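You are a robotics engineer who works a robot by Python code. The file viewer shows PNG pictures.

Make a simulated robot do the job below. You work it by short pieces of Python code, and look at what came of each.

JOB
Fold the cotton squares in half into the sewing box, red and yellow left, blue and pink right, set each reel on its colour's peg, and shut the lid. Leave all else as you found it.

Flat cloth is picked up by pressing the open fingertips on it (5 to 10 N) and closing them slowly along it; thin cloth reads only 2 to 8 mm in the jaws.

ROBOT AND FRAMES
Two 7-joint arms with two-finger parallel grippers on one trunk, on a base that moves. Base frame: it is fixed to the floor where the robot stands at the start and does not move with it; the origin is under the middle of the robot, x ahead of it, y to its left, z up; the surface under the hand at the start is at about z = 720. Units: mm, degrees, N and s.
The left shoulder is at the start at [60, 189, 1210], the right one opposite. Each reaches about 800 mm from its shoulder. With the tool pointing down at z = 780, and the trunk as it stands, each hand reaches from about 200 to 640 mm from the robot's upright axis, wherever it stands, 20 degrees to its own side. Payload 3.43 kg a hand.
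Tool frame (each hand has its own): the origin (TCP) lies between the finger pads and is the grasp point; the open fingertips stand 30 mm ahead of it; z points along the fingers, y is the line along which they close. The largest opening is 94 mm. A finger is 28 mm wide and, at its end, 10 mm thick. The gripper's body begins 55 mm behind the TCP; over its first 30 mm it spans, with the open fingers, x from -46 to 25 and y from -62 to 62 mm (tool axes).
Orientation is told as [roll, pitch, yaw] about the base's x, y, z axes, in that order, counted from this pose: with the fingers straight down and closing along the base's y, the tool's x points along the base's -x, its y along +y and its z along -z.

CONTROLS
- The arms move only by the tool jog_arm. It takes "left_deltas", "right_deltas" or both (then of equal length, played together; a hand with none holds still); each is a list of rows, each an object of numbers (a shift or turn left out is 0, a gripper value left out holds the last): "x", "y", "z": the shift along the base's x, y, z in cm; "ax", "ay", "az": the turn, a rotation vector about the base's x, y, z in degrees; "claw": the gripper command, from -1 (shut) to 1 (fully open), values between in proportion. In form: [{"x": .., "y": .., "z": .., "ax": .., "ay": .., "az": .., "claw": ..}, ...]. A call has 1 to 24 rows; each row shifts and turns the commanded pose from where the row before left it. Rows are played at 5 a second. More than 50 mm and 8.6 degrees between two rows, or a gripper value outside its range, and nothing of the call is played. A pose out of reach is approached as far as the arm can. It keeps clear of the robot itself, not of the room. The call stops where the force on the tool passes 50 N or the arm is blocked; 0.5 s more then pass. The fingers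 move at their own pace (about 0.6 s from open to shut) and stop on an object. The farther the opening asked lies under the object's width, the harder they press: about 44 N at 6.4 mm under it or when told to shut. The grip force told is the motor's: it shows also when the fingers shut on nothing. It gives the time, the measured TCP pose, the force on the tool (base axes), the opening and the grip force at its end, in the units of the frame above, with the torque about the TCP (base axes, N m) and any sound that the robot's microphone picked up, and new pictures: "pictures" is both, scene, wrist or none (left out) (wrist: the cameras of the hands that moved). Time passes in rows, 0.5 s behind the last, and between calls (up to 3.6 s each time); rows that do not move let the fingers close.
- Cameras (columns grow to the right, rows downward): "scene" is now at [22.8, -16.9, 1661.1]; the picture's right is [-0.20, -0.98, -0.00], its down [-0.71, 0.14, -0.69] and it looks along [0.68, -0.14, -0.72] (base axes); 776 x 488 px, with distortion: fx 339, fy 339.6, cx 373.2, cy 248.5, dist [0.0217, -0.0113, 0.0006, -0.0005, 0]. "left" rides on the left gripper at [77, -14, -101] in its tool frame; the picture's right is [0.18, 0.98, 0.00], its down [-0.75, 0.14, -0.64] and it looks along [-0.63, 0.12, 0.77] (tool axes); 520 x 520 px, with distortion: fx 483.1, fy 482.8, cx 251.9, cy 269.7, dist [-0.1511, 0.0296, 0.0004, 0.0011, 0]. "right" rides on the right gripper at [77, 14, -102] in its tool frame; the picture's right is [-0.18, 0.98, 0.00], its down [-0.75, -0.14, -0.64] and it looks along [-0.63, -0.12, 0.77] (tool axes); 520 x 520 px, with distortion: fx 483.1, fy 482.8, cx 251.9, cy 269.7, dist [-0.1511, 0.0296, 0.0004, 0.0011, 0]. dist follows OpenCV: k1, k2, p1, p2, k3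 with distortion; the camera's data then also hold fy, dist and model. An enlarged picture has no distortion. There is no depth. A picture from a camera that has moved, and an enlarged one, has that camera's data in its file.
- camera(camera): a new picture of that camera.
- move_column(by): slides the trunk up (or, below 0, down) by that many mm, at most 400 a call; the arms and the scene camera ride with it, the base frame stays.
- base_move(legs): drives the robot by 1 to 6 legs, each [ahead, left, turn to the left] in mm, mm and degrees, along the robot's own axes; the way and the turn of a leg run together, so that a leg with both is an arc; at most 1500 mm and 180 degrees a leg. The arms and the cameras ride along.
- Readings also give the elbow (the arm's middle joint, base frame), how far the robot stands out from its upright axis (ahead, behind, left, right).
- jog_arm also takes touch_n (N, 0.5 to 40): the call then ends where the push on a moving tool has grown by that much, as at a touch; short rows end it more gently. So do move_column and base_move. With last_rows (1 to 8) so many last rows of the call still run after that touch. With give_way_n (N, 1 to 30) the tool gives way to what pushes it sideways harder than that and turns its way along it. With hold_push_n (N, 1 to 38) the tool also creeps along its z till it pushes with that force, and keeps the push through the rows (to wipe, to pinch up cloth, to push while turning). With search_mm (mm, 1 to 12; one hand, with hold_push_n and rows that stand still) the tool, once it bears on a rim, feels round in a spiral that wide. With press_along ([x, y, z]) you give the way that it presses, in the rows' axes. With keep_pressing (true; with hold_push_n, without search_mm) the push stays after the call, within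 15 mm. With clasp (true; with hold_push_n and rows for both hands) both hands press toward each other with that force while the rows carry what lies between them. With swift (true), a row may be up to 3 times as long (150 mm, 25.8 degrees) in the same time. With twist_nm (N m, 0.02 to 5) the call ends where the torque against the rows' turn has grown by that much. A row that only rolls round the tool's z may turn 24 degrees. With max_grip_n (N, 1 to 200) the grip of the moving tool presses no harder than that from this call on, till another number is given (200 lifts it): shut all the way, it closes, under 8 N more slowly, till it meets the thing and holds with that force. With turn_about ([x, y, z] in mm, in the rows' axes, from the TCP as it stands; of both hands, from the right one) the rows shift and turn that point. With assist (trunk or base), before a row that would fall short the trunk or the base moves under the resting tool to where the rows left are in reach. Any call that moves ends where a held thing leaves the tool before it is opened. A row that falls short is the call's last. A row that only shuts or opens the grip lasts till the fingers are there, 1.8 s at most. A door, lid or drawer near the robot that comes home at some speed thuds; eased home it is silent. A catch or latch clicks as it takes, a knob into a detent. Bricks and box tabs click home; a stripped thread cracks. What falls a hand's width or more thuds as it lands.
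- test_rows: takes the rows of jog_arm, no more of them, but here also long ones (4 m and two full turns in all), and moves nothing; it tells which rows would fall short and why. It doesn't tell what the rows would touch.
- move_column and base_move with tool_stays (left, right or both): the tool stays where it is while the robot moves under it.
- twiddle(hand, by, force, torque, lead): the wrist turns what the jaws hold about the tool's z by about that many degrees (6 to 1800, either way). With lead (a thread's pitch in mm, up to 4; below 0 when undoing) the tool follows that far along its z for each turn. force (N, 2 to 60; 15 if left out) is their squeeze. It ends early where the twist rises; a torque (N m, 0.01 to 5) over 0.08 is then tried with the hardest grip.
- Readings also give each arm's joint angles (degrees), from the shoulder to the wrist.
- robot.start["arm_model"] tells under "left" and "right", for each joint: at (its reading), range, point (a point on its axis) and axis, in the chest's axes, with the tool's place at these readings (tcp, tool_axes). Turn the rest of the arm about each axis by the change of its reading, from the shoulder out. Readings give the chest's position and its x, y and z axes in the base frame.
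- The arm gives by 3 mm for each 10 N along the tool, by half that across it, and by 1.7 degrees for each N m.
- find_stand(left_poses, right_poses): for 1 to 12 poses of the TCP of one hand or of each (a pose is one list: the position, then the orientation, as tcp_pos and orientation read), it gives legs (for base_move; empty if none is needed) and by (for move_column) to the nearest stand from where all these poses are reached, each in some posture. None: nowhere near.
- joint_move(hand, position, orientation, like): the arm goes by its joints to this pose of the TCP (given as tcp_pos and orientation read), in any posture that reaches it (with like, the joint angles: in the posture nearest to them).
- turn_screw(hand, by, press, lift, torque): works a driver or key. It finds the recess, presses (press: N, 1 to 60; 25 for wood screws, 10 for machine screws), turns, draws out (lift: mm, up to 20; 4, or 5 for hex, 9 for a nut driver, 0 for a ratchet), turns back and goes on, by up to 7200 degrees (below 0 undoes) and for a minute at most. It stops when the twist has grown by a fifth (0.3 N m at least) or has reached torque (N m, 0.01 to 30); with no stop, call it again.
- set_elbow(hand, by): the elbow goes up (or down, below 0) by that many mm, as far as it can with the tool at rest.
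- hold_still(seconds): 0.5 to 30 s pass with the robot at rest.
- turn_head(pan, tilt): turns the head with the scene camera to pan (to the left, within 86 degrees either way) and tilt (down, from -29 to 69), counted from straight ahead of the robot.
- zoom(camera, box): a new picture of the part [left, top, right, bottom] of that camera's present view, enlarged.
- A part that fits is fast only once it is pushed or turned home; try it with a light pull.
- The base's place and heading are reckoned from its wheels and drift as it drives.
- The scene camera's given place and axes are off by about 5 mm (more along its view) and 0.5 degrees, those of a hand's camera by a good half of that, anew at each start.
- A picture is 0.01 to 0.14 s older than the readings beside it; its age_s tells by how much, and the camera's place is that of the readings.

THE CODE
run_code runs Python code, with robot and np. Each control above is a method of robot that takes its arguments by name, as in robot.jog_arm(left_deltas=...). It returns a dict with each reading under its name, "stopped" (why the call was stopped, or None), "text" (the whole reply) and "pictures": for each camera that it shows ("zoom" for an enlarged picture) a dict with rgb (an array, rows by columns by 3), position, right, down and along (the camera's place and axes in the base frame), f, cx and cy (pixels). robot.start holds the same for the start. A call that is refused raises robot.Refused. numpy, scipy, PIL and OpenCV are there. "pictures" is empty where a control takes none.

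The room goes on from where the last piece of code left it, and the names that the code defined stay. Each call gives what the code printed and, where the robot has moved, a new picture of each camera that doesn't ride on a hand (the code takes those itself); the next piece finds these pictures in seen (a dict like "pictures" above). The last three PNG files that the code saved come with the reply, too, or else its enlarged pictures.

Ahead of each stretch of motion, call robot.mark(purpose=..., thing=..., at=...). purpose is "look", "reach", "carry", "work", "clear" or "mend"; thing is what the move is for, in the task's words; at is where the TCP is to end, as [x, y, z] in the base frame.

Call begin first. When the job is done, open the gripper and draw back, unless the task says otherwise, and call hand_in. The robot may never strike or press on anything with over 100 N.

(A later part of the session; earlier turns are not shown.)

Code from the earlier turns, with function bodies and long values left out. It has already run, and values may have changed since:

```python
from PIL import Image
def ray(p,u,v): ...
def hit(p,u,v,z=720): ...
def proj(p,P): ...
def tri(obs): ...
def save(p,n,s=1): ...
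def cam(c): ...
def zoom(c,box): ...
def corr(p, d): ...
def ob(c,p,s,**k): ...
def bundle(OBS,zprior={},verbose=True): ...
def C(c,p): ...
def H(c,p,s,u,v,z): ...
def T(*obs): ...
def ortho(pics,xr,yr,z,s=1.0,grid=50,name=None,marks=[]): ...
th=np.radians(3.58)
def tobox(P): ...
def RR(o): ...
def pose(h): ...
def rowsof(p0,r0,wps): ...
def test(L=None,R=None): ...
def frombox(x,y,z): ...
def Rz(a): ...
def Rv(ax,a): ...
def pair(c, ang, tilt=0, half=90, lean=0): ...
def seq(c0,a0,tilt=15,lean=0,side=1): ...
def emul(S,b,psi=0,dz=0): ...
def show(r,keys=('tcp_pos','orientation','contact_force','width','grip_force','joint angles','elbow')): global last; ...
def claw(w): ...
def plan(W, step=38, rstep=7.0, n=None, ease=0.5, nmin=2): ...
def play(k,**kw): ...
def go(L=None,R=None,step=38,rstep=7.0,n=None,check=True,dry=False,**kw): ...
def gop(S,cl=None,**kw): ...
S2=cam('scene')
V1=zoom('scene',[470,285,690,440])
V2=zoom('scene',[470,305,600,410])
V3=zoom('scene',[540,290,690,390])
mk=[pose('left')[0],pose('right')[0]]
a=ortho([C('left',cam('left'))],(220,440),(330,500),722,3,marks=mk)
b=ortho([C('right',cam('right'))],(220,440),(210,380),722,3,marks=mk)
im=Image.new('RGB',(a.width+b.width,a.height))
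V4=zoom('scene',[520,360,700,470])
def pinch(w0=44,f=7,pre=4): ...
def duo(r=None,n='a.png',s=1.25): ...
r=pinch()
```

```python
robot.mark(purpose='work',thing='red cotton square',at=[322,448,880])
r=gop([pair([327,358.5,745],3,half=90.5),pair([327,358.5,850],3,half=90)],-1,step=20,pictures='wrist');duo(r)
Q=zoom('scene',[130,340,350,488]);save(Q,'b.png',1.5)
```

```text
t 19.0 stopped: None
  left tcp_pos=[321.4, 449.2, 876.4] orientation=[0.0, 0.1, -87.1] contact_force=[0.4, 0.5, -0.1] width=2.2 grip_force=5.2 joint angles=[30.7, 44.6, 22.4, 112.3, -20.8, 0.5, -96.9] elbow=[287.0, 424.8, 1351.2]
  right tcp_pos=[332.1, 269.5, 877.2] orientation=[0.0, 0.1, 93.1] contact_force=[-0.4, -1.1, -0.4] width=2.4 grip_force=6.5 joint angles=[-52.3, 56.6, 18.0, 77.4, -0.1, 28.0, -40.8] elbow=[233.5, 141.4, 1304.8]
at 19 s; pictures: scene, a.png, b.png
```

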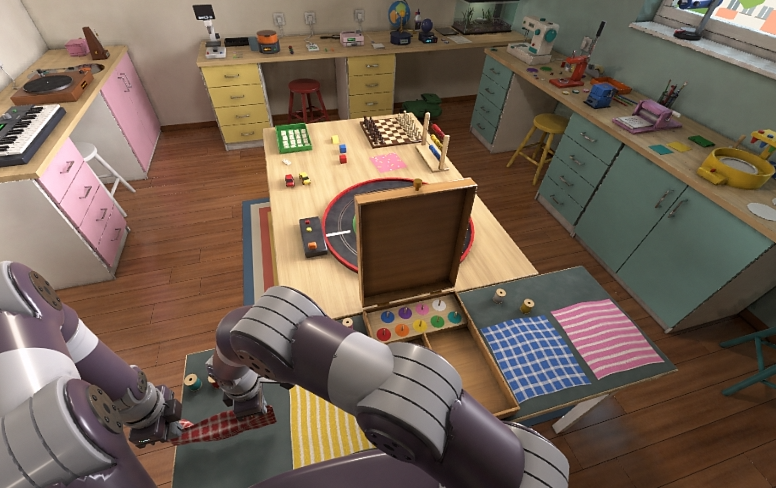

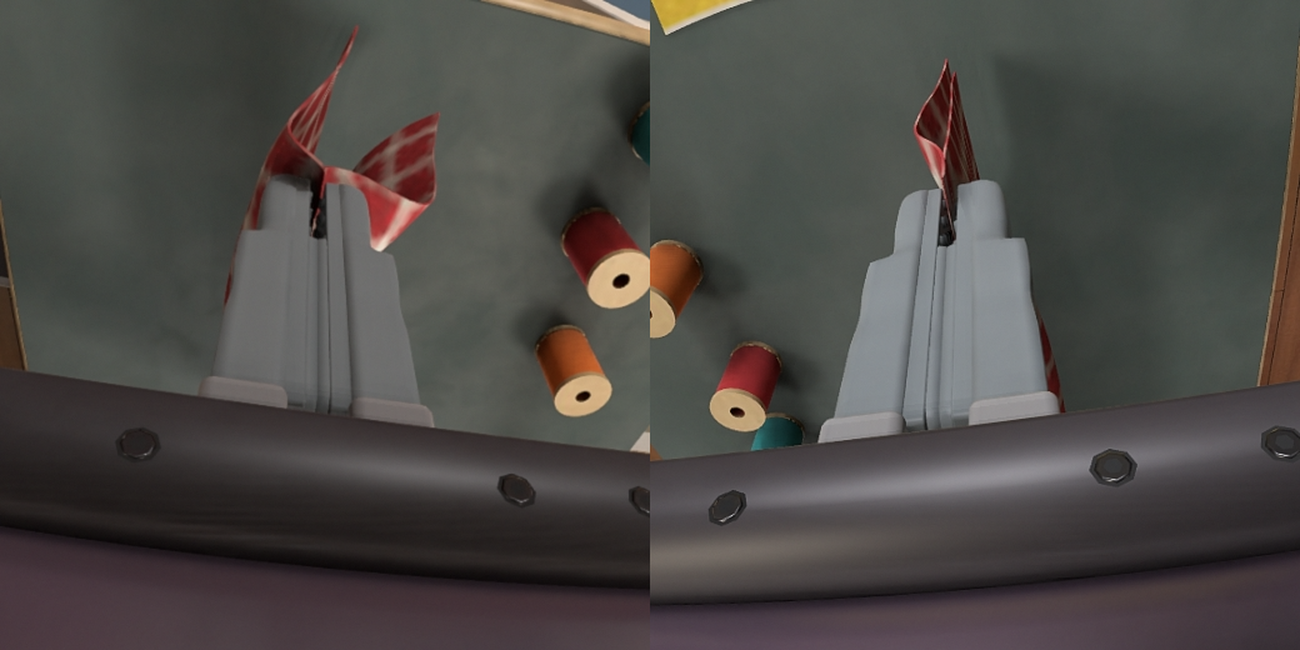

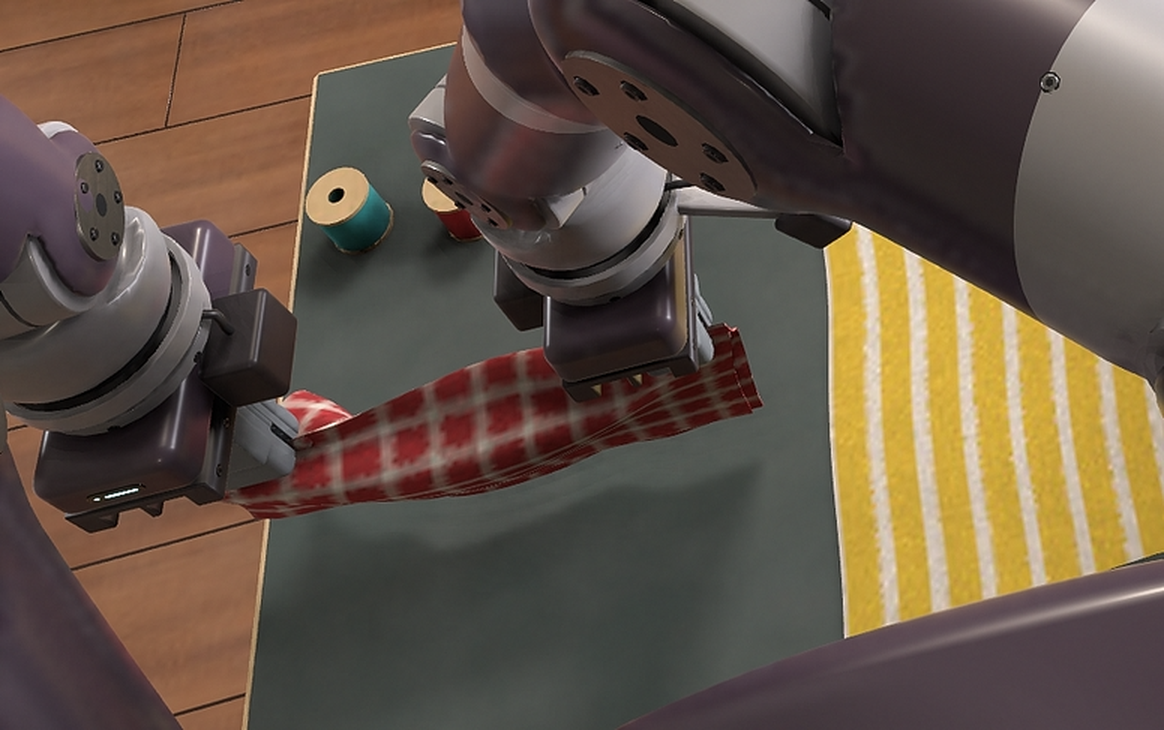

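```python
pl,pr=r['pictures']['left'],r['pictures']['right']
print(T(('right',pr,1,237.6,48),('scene',Q,1.5,762,405)),T(('right',pr,1,244,57.6),('scene',Q,1.5,753,412)))
print(T(('left',pl,1,285.6,21),('scene',Q,1.5,252,517)))
aL=np.degrees(th)-90
def carry(c0,a0,z0,side,tilt=15,y0=22,z1=850,half=89.5):
    aB=np.degrees(th)-90*side+dpsi
    s0=np.array([c0[0],c0[1],z0]);e=frombox(-126.5,side*y0,885);S=[]
    for t in (.2,.4,.6,.8,.97):
        c=s0+(e-s0)*t;c[2]=z0+(885-z0)*min(1,t/.4)
        f=min(1,t/.9)
        S.append(pair(c,a0+(aB-a0)*f,-tilt*f,half=half))
    S.append(pair(frombox(-126.5,side*y0,z1),aB,-tilt,half=half))
    return S
dpsi=0
S=carry([327,358.5],3,850,1)
robot.mark(purpose='carry',thing='red cotton square',at=[float(v) for v in S[-1][0][0]])
r=gop(S,-1,step=34,pictures='wrist');duo(r)
Q=zoom('scene',[340,310,540,470]);save(Q,'b.png',1.5)
```

```text
(array([339. , 253.3, 731.8]), [0.6, 0.6]) (array([336.5, 258. , 732.4]), [0.8, 0.8])
(array([327.1, 483.3, 761.7]), [1.3, 1.3])
Traceback (most recent call last):
  File "code18", line 18, in <module>
    r=gop(S,-1,step=34,pictures='wrist');duo(r)
  File "code13", line 53, in gop
    return go([(s[0][0],s[0][1],c) for s,c in zip(S,cl)],[(s[1][0],s[1][1],c) for s,c in zip(S,cl)],**kw)
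  File "code13", line 48, in go
    if 'every row is in reach' not in t: raise Exception(t)
                                         ^^^^^^^^^^^^^^^^^^
Exception: left hand would fall short: row 21 (row 21: joint 5 at its end (1 is at the shoulder); short by 3.0 mm and 0.0 degrees; another posture of the arm reaches the last pose; with assist the robot looks for a place from which the rows are in reach)
at 19 s; pictures: scene
```

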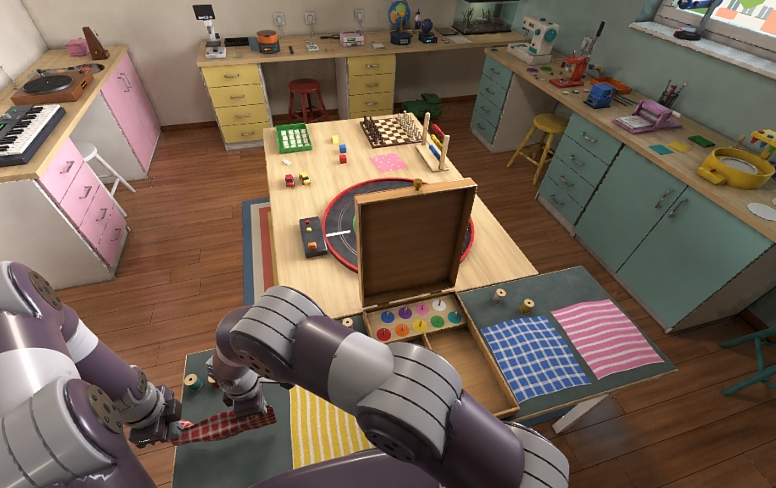

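```python
def carry(c0,a0,z0,side,tilt=15,y0=22,z1=850,half=89.5,bulge=0,f0=0,f1=.9,g0=0,g1=.9,zc=885):
    aB=np.degrees(th)-90*side
    s0=np.array([c0[0],c0[1],z0]);e=frombox(-126.5,side*y0,zc);S=[]
    for t in (.15,.3,.45,.6,.8,.97):
        c=s0+(e-s0)*t;c[2]=z0+(zc-z0)*min(1,t/.4);c[0]+=bulge*np.sin(np.pi*t)
        f=np.clip((t-f0)/(f1-f0),0,1);g=np.clip((t-g0)/(g1-g0),0,1)
        S.append(pair(c,a0+(aB-a0)*f,-tilt*g,half=half))
    S.append(pair(frombox(-126.5,side*y0,z1),aB,-tilt,half=half))
    return S
def tst(S,**kw):
    try: gop(S,None,dry=True,**kw);return True
    except Exception as e: print(str(e)[:170]);return False
for kw in [dict(bulge=30),dict(bulge=0,g0=.5,g1=.97),dict(bulge=30,g0=.5,g1=.97),dict(bulge=30,f0=.2,g0=.5,g1=.97),dict(bulge=0,f0=0,f1=.6,g0=.5,g1=.97)]:
    print(kw,end=' ');tst(carry([327,358.5],3,850,1,**kw),step=38)
pl,pr=cam('left'),cam('right');duo()
Q=zoom('scene',[130,340,350,488]);save(Q,'b.png',1.5)
```

```text
{'bulge': 30} left hand would fall short: row 20 (row 20: joint 5 at its end (1 is at the shoulder); short by 23.0 mm and 0.0 degrees; another posture of the arm reaches the last pose;
{'bulge': 0, 'g0': 0.5, 'g1': 0.97} ok 20
{'bulge': 30, 'g0': 0.5, 'g1': 0.97} ok 20
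{'bulge': 30, 'f0': 0.2, 'g0': 0.5, 'g1': 0.97} ok 20
{'bulge': 0, 'f0': 0, 'f1': 0.6, 'g0': 0.5, 'g1': 0.97} right hand would fall short: row 14, 15 (row 14: the arm would meet the robot's body; short by 12.0 mm and 6.0 degrees; another posture of the arm reaches the last pose;
at 19 s; pictures: scene, a.png, b.png
```

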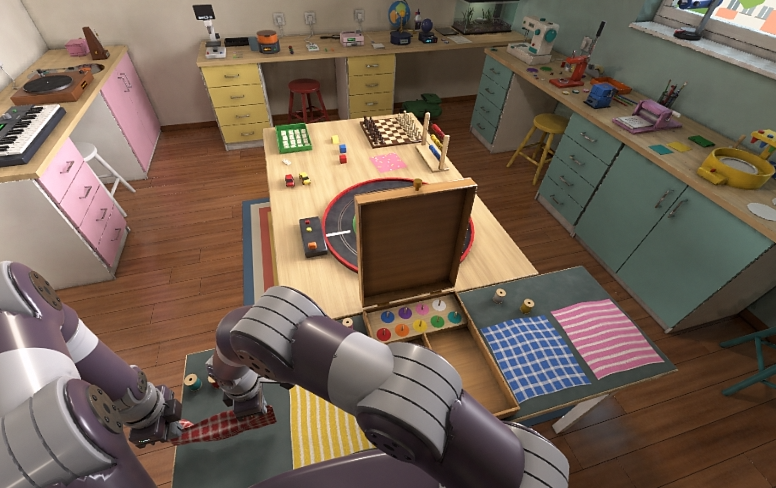

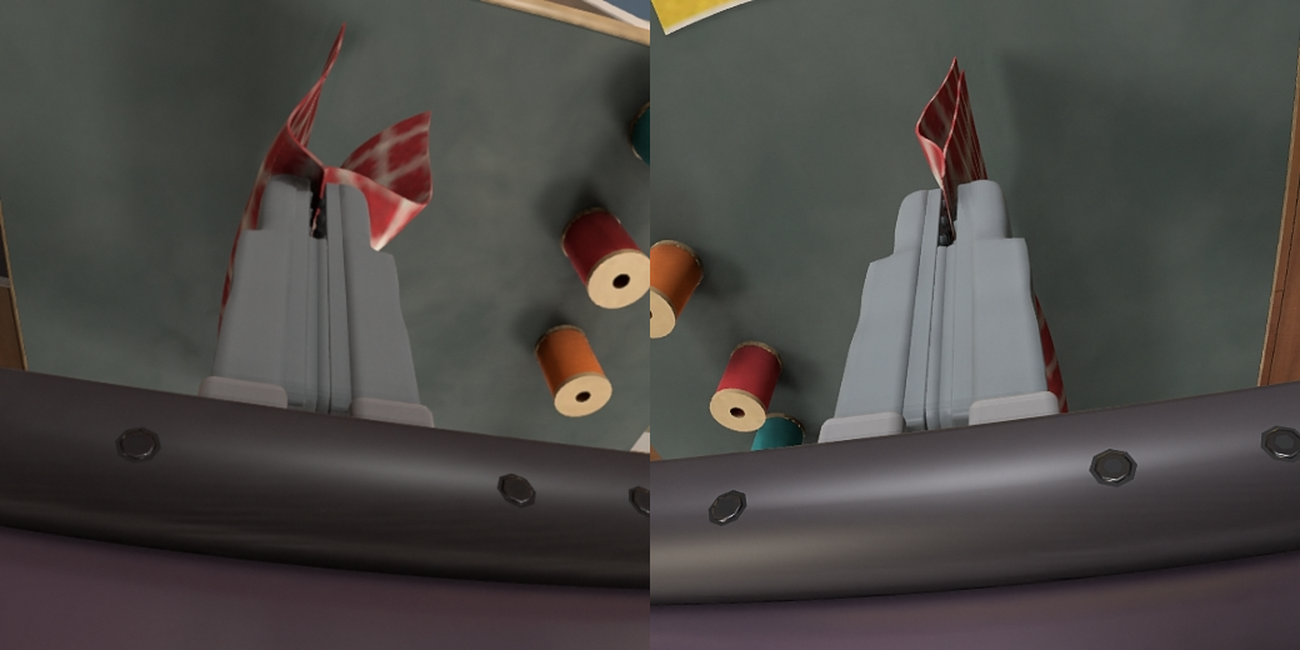

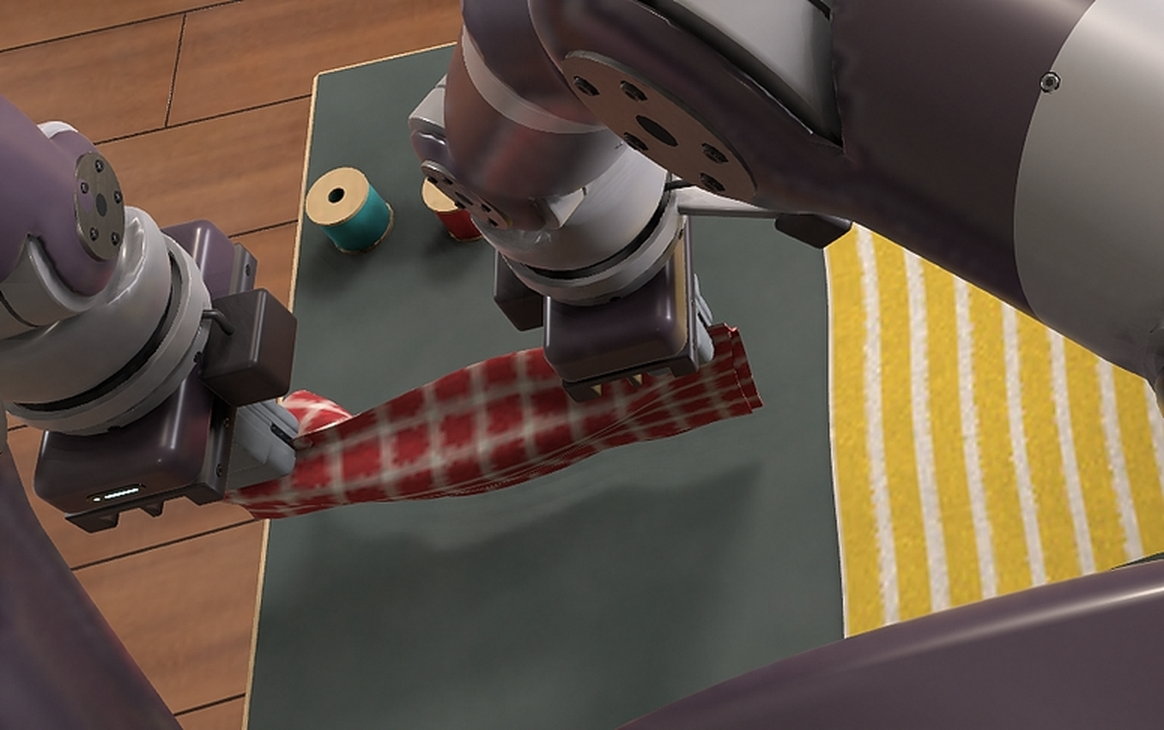

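```python
print(T(('right',pr,1,243.2,46.4),('scene',Q,1.5,762,405)),T(('right',pr,1,250.4,57.6),('scene',Q,1.5,753,412)))
print(T(('left',pl,1,275,19),('scene',Q,1.5,252,517)))
S=carry([327,358.5],3,850,1,bulge=15,g0=.5,g1=.97,z1=855,zc=890)
robot.mark(purpose='carry',thing='red cotton square',at=[float(v) for v in S[-1][0][0]])
r=gop(S,-1,step=34,pictures='wrist');duo(r)
Q=zoom('scene',[340,310,540,470]);save(Q,'b.png',1.5)
```

```text
(array([335.9, 251.2, 740.4]), [0.1, 0.1]) (array([333. , 255.9, 742.2]), [0.6, 0.6])
(array([324.3, 482.7, 764.3]), [0.8, 0.8])
t 24.8 stopped: None
  left tcp_pos=[454.6, -152.6, 883.8] orientation=[15.1, 0.0, -176.4] contact_force=[-0.5, 0.3, 0.2] width=2.2 grip_force=5.0 joint angles=[-44.3, 88.3, -15.1, 55.5, 15.4, 40.9, -142.7] elbow=[281.3, 63.3, 1225.8]
  right tcp_pos=[274.2, -167.6, 883.7] orientation=[-15.2, -0.1, 3.6] contact_force=[0.1, 0.3, 0.3] width=2.4 grip_force=5.9 joint angles=[5.8, -4.6, 88.9, 88.4, -74.0, 15.6, 63.5] elbow=[202.8, -103.2, 1346.6]
at 25 s; pictures: scene, a.png, b.png
```

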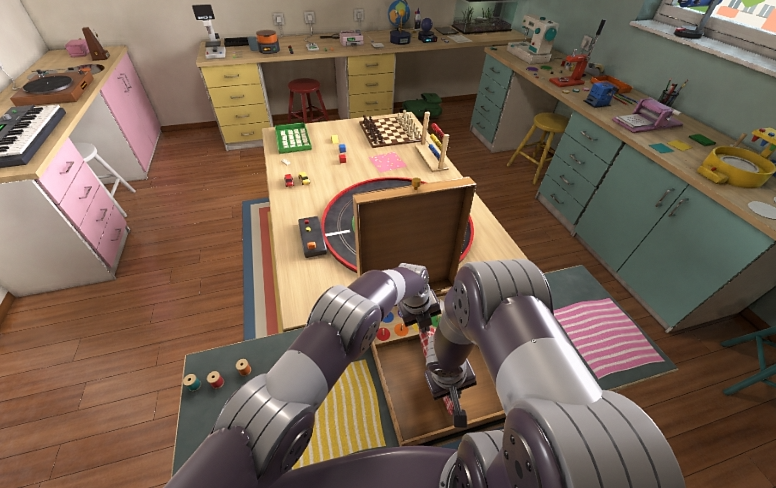

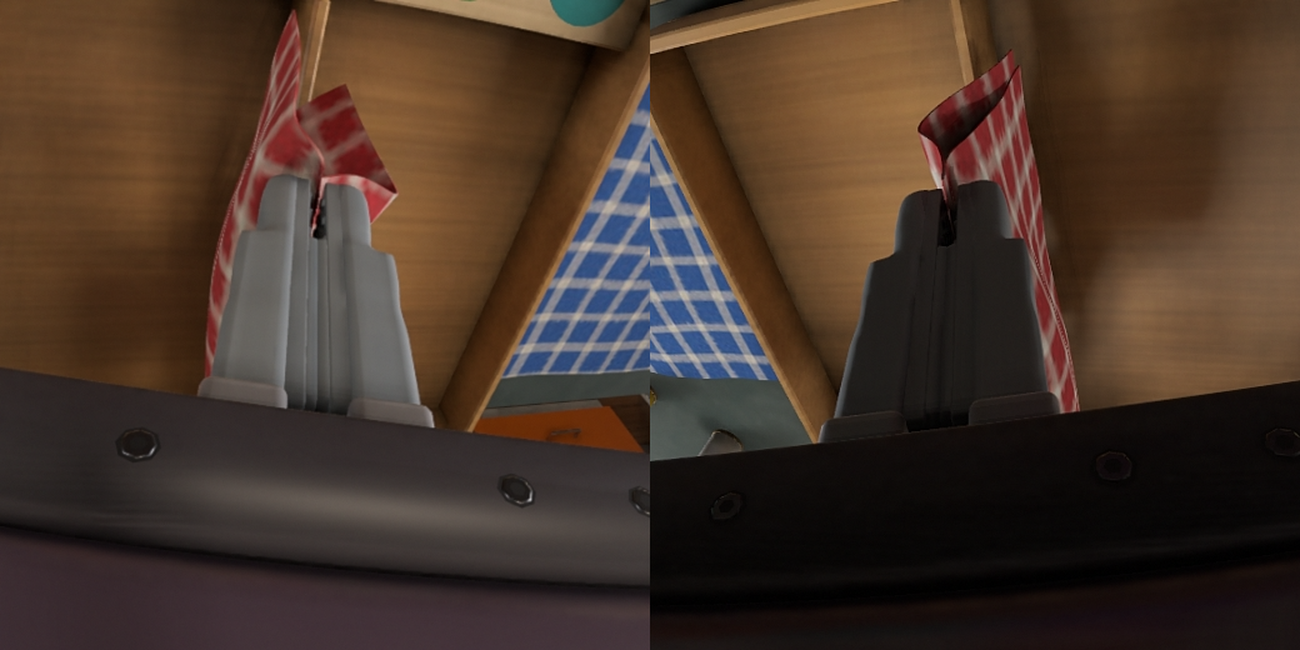

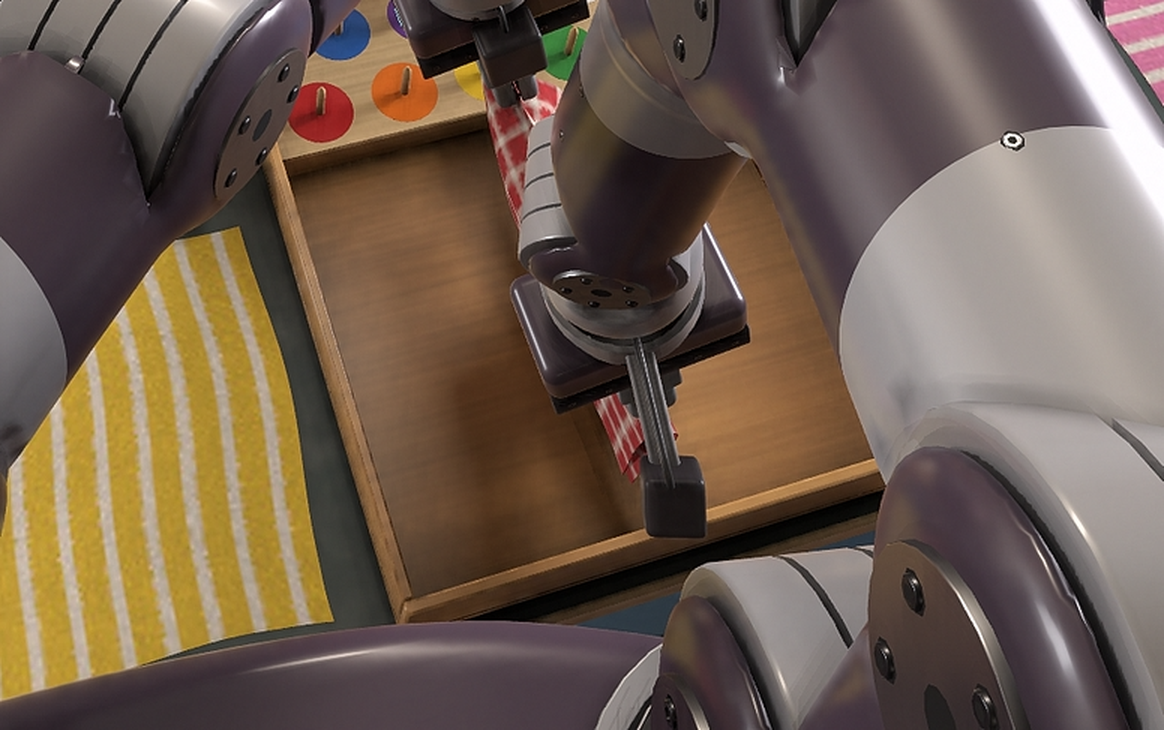

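```python
def laypath(side,xc=-130,tilt=15,zf=727,pts=((24,108),(42,84),(70,55),(95,29),(112,11)),half=89.5):
    aB=np.degrees(th)-90*side
    return [pair(frombox(xc,side*y,zf+h),aB,-tilt,half=half) for y,h in pts]
S=laypath(1)
robot.mark(purpose='work',thing='red cotton square',at=[float(v) for v in S[-1][0][0]])
r=gop(S,-1,step=14,pictures='wrist');duo(r)
Q=zoom('scene',[340,310,540,470]);save(Q,'b.png',1.5)
```

```text
t 28.3 stopped: None
  left tcp_pos=[443.7, -65.8, 766.7] orientation=[15.1, 0.0, -176.3] contact_force=[-0.2, 0.3, 0.5] width=2.2 grip_force=4.6 joint angles=[-37.8, 91.0, -5.0, 63.4, 29.8, 23.0, -165.1] elbow=[304.3, 94.4, 1181.4]
  right tcp_pos=[262.6, -72.9, 767.1] orientation=[-14.9, 0.0, 3.6] contact_force=[0.8, 0.6, 1.9] width=2.4 grip_force=6.3 joint angles=[-18.8, 31.8, 85.5, 68.3, -96.7, 14.5, 112.6] elbow=[249.7, -23.2, 1240.5]
at 28 s; pictures: scene, a.png, b.png
```

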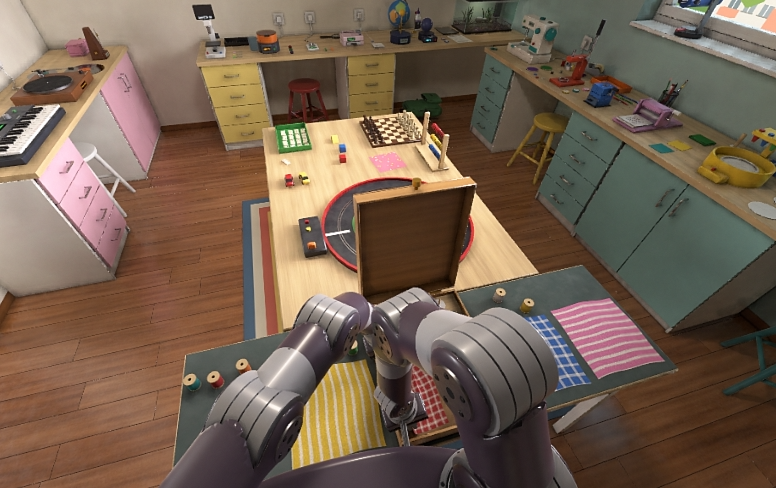

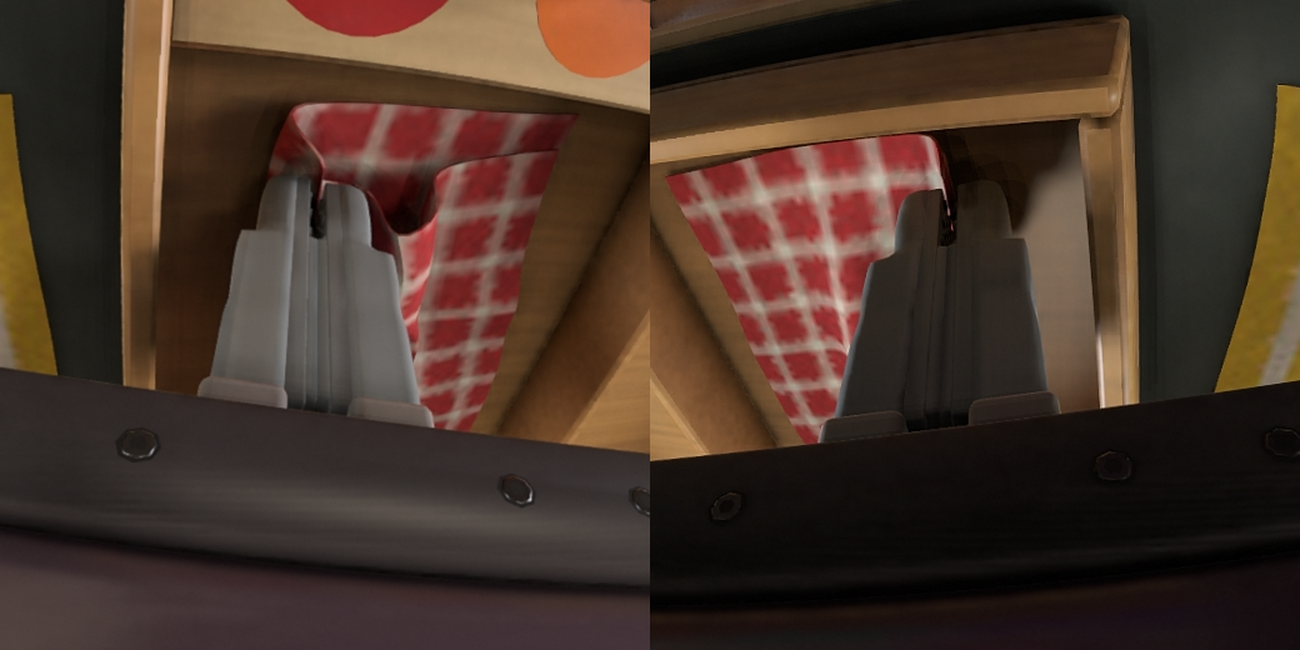

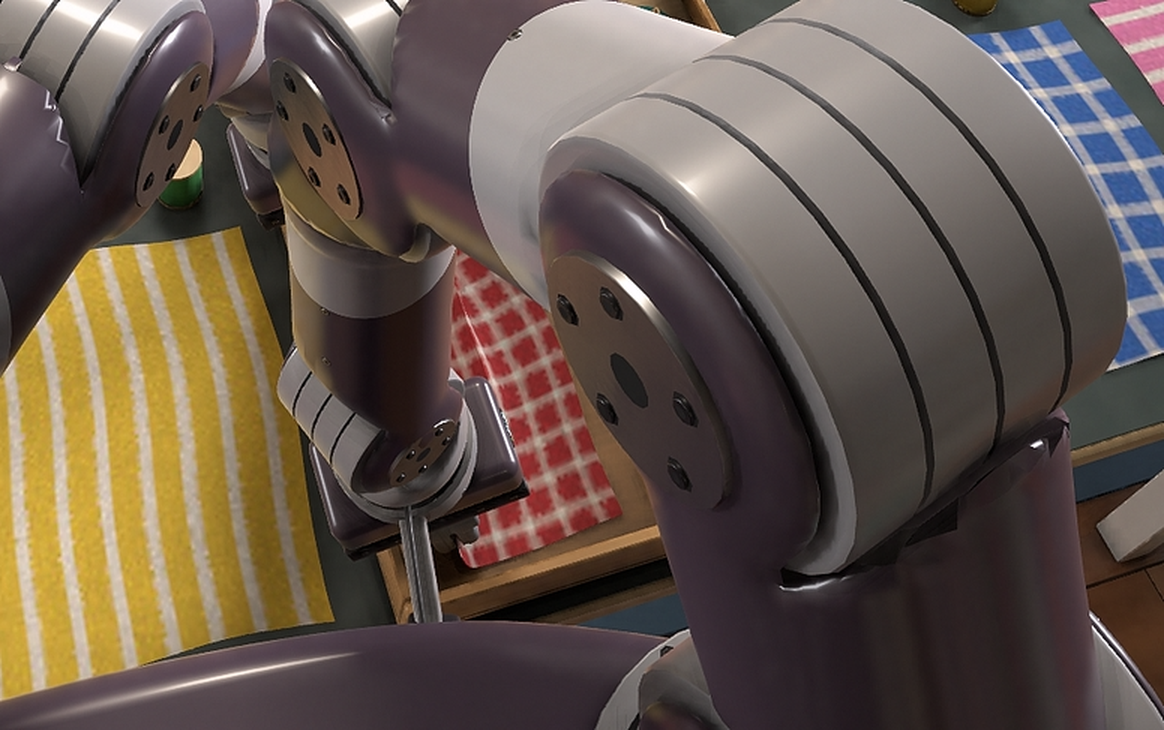

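```python
def release(side,w=17,up=70,tilt=15):
    k={}
    for h in ('left','right'):
        p,rr=pose(h);tz=rr.apply([0,0,-1])
        offs=[0,0,0,4,10,18,30,45,60,up]
        cls=[claw(9),claw(w)]+[claw(w)]*8
        k[h+'_deltas']=rowsof(p,rr,[(p-tz*o,rr,c) for o,c in zip(offs,cls)])
    t=robot.test_rows(**k)['text']
    if 'every row' not in t: raise Exception(t)
    return play(k,pictures='wrist')
robot.mark(purpose='clear',thing='red cotton square',at=[443,-48,834])
r=release(1);duo(r)
Q=zoom('scene',[340,310,540,470]);save(Q,'b.png',1.5)
```

```text
t 31.1 stopped: None
  left tcp_pos=[441.9, -47.8, 836.5] orientation=[15.0, 0.0, -176.4] contact_force=[-0.2, 0.3, 0.5] width=17.7 grip_force=0.0 joint angles=[-36.3, 76.0, -2.0, 77.5, 32.4, 21.7, -169.5] elbow=[308.3, 100.7, 1255.9]
  right tcp_pos=[265.4, -55.6, 835.9] orientation=[-14.8, 0.1, 3.5] contact_force=[-0.2, 0.3, 0.7] width=16.4 grip_force=0.0 joint angles=[-22.7, 20.3, 74.9, 89.0, -87.5, 14.0, 107.0] elbow=[249.7, -8.6, 1307.3]
at 31 s; pictures: scene, a.png, b.png
```

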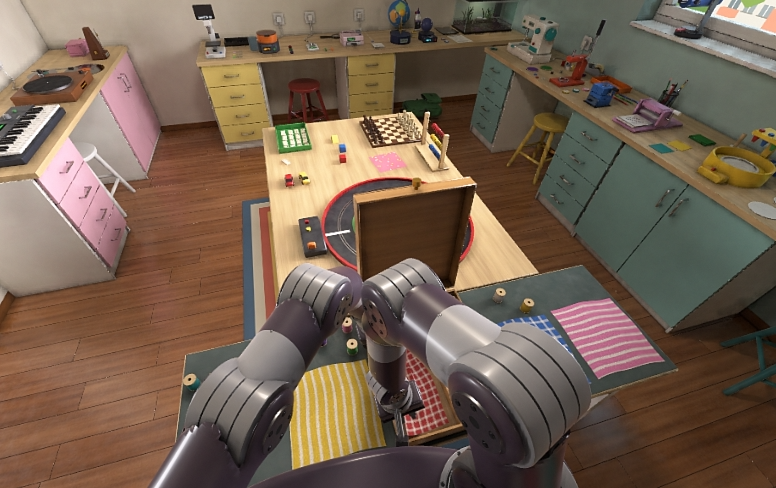

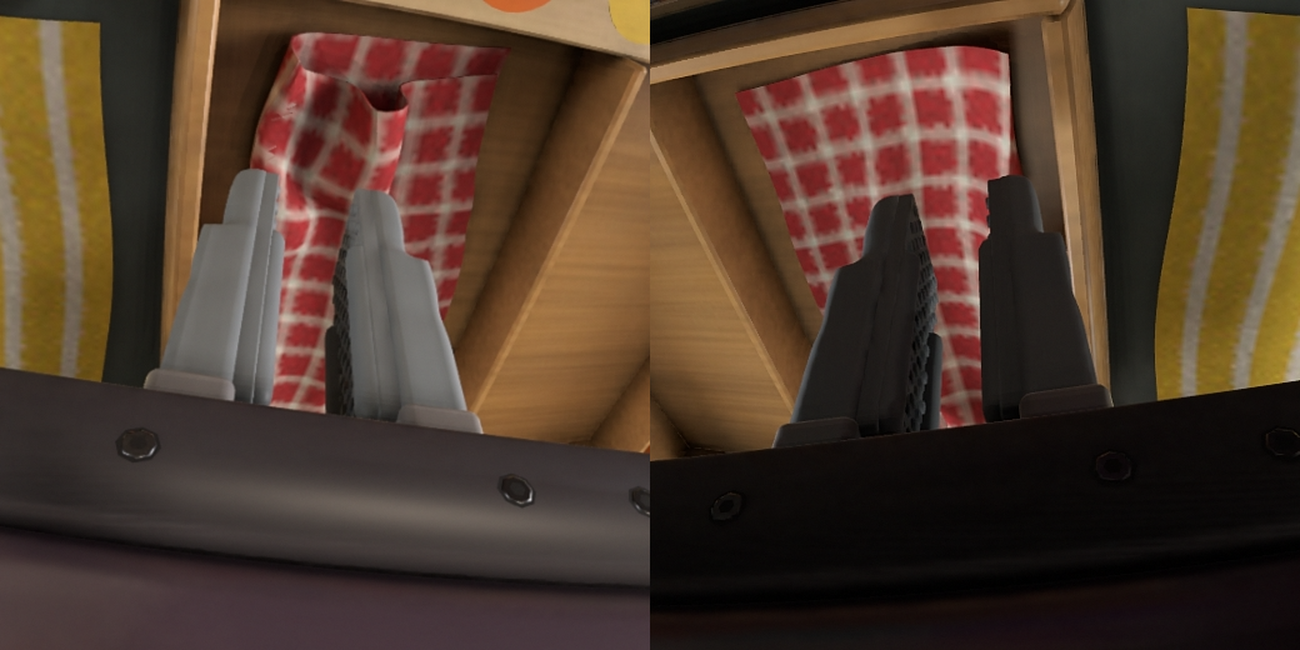

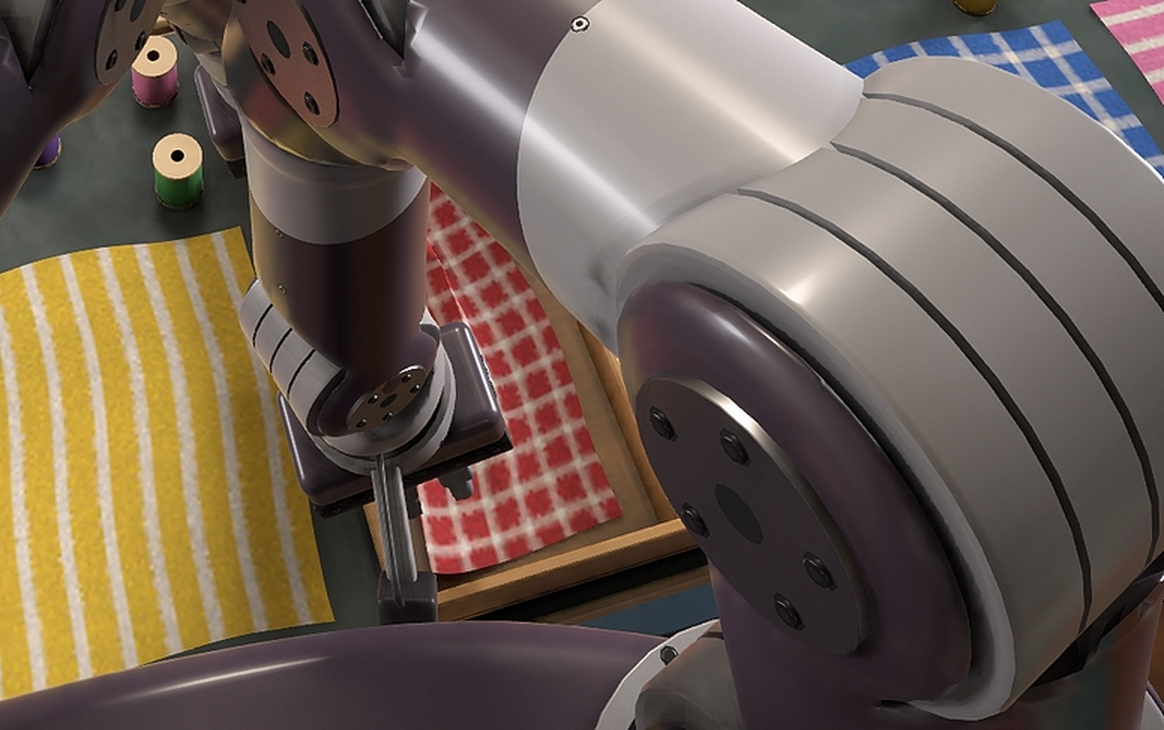

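```python
A1=zoom('left',[150,0,450,300]);save(A1,'a.png',1.8)
pl,pr=cam('left'),cam('right')
a=ortho([C('left',pl)],(330,520),(-220,0),729,3,marks=[frombox(x,y,0) for x in (3,-256) for y in (2,149)]);b=ortho([C('right',pr)],(210,400),(-220,0),729,3,marks=[frombox(x,y,0) for x in (3,-256) for y in (2,149)])
im=Image.new('RGB',(a.width+b.width,a.height));im.paste(a,(0,0));im.paste(b,(a.width,0));im.save('b.png')
```

```text
at 31 s; pictures: a.png, b.png
```

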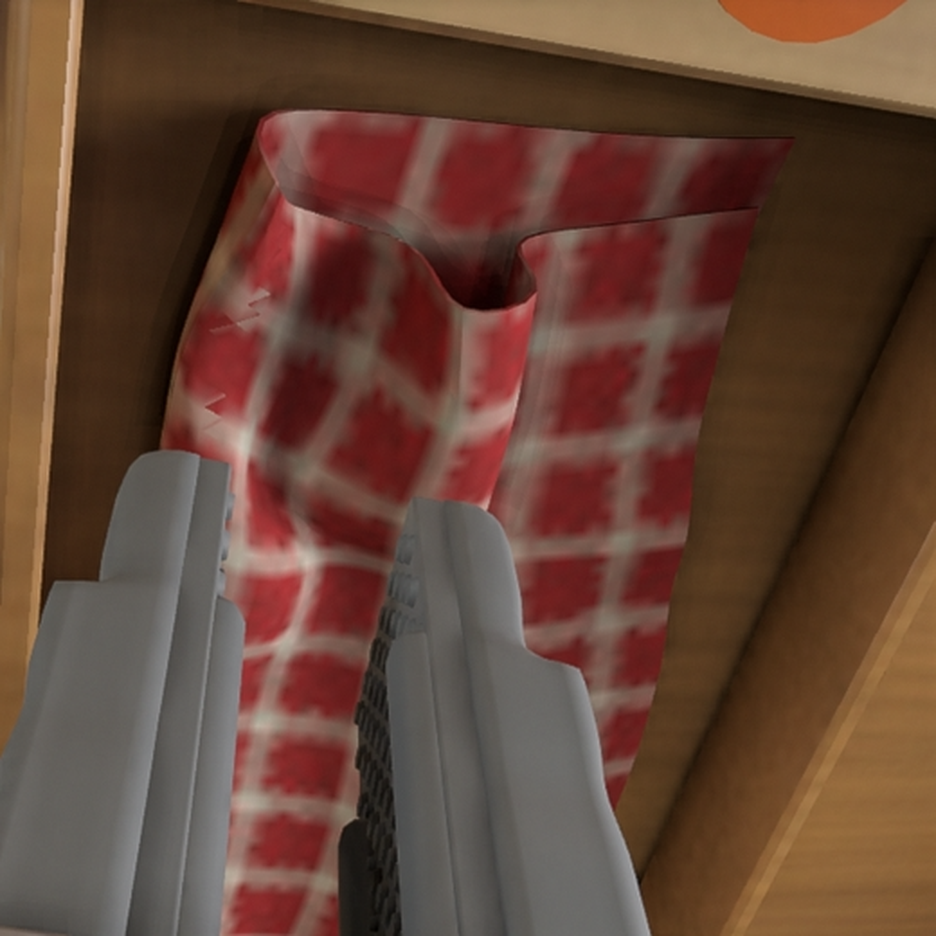

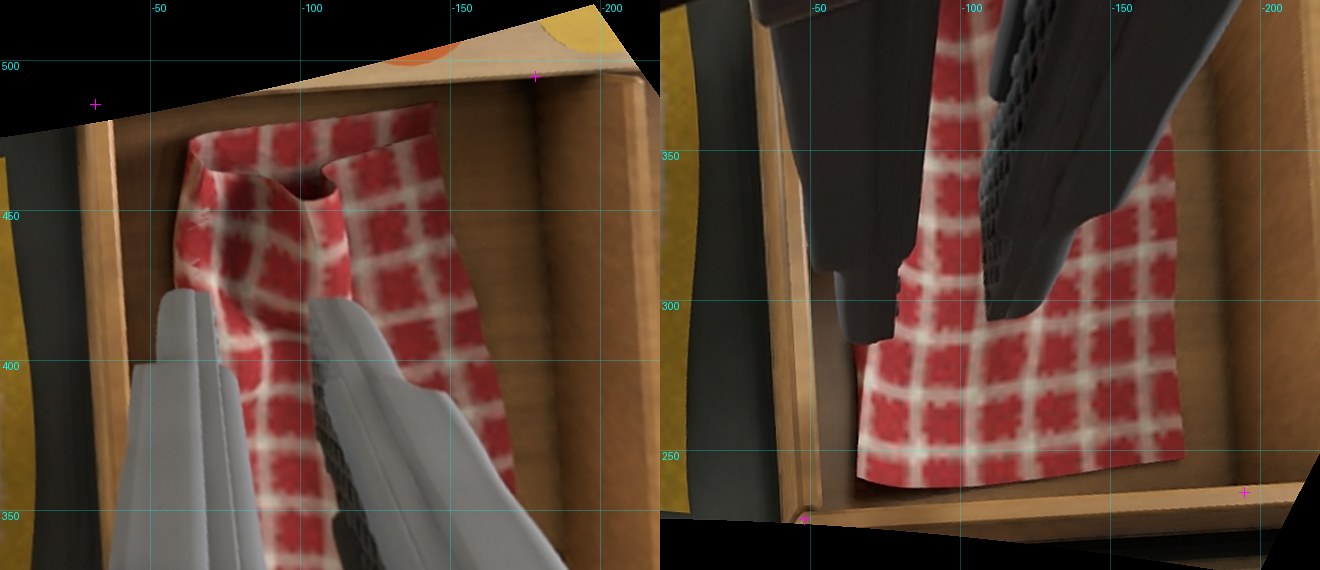

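```python
def back(c1,a1,side,half=98,tilt=15,zend=745,bulge=0,f0=0.0,f1=.9,g1=.5,zc=None):
    aB=np.degrees(th)-90*side
    tips=[pose(h)[0]+pose(h)[1].apply([0,0,-30]) for h in ('left','right')]
    s0=(tips[0]+tips[1])/2;h0=np.linalg.norm(tips[0]-tips[1])/2;e=np.array([c1[0],c1[1],zend]);S=[]
    zc=zc or s0[2]+5
    for t in (.2,.4,.6,.8,1):
        c=s0+(e-s0)*t;c[2]=np.interp(t,[0,.2,.7,1],[s0[2],zc,zc-10,zend]);c[0]+=bulge*np.sin(np.pi*t)
        f=np.clip((t-f0)/(f1-f0),0,1);g=1-np.clip(t/g1,0,1)
        S.append(pair(c,aB+(a1-aB)*f,-tilt*g,half=h0+(half-h0)*t))
    return S
cy=[343,105];ay=2.2
S=back(cy,ay,1,zend=735)
robot.mark(purpose='reach',thing='yellow cotton square',at=[339,203,751])
r=gop(S,[None,claw(26),claw(34),claw(44),claw(44)],pictures='wrist')
Q=zoom('scene',[355,325,475,455]);save(Q,'b.png',1.5)
def pinchview(name='a.png',z=720.5):
    ims=[]
    for h in ('left','right'):
        p=pose(h)[0];ims.append(ortho([C(h,cam(h))],(p[0]-125,p[0]+125),(p[1]-70,p[1]+70),z,3,marks=[p]))
    im=Image.new('RGB',(ims[0].width+ims[1].width,ims[0].height));im.paste(ims[0],(0,0));im.paste(ims[1],(ims[0].width,0));im.save(name)
pinchview()
```

```text
t 34.6 stopped: None
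  left tcp_pos=[339.8, 207.0, 764.4] orientation=[0.0, -0.1, -87.9] contact_force=[-0.3, -0.5, 0.0] width=44.7 grip_force=0.0 joint angles=[-16.0, 71.3, 12.8, 106.7, -0.7, -10.9, -71.0] elbow=[353.3, 200.5, 1242.0]
  right tcp_pos=[345.2, 6.7, 766.7] orientation=[0.1, -0.3, 92.2] contact_force=[-0.1, -0.7, -0.3] width=43.6 grip_force=0.0 joint angles=[-18.2, 50.7, 52.0, 77.0, -135.5, -0.3, 61.3] elbow=[312.2, -3.4, 1243.9]
at 35 s; pictures: scene, b.png, a.png
```

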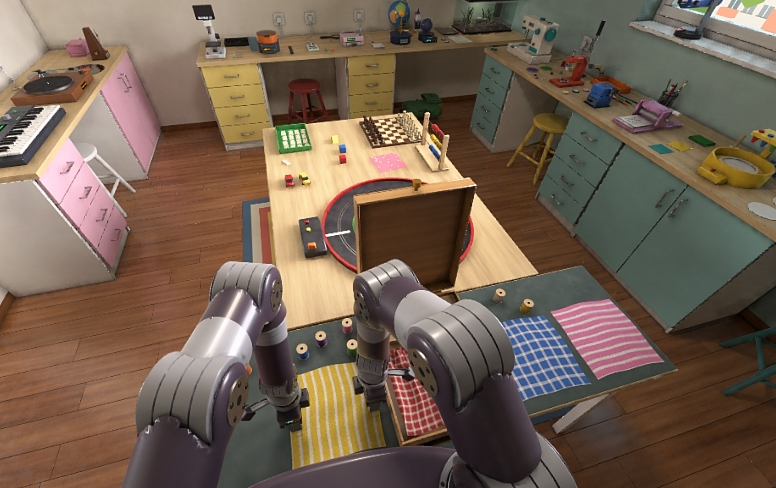

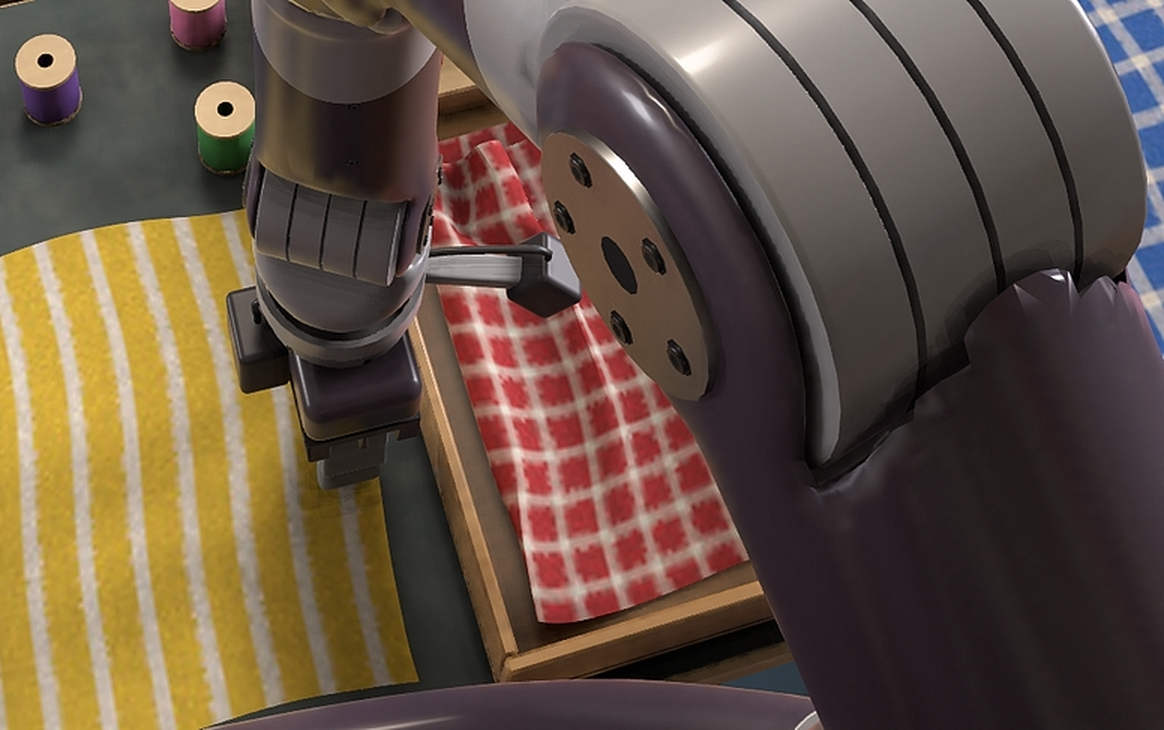

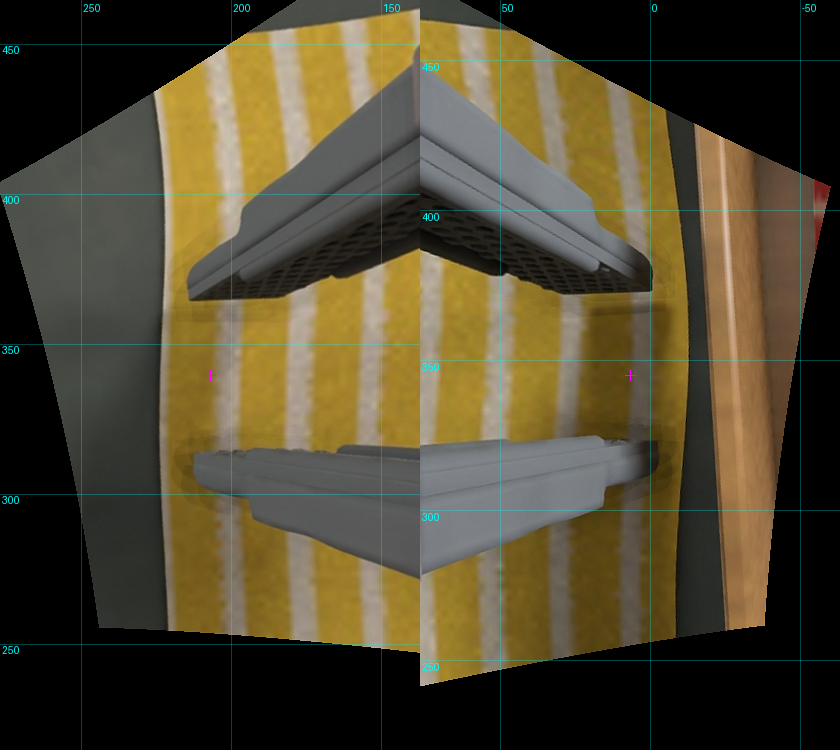

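```python
r=go([((339.5,205,753),(0,0,-87.8))],[((347,6.5,753),(0,0,92.2))],n=3)
robot.mark(purpose='work',thing='yellow cotton square',at=[339,205,751])
r=pinch(pre=3);duo(r)
```

```text
t 36.3 stopped: None
  left tcp_pos=[337.9, 201.7, 753.9] orientation=[0.0, -0.1, -88.0] contact_force=[0.1, 0.2, -1.3] width=44.7 grip_force=0.0 joint angles=[-16.9, 73.3, 12.9, 104.6, -0.5, -10.9, -70.4] elbow=[352.9, 197.3, 1233.9]
  right tcp_pos=[346.4, 6.5, 751.6] orientation=[-0.2, 0.3, 92.3] contact_force=[0.0, 0.6, 1.4] width=43.6 grip_force=0.2 joint angles=[-18.5, 54.0, 51.3, 74.8, -135.0, 0.6, 61.1] elbow=[314.5, -3.7, 1228.5]
t 41.3 stopped: None
  left tcp_pos=[339.7, 200.2, 750.5] orientation=[0.3, 0.2, -88.0] contact_force=[-1.2, -1.1, 11.2] width=1.8 grip_force=44.0 joint angles=[-17.2, 73.8, 13.0, 103.9, 1.7, -11.0, -72.2] elbow=[355.8, 196.5, 1228.8]
  right tcp_pos=[345.7, 6.9, 751.1] orientation=[-0.2, -0.1, 92.3] contact_force=[-0.1, 2.1, 2.7] width=2.2 grip_force=43.8 joint angles=[-18.1, 53.5, 52.8, 73.3, -134.6, 0.0, 60.3] elbow=[312.8, -4.2, 1226.8]
at 41 s; pictures: scene, a.png
```

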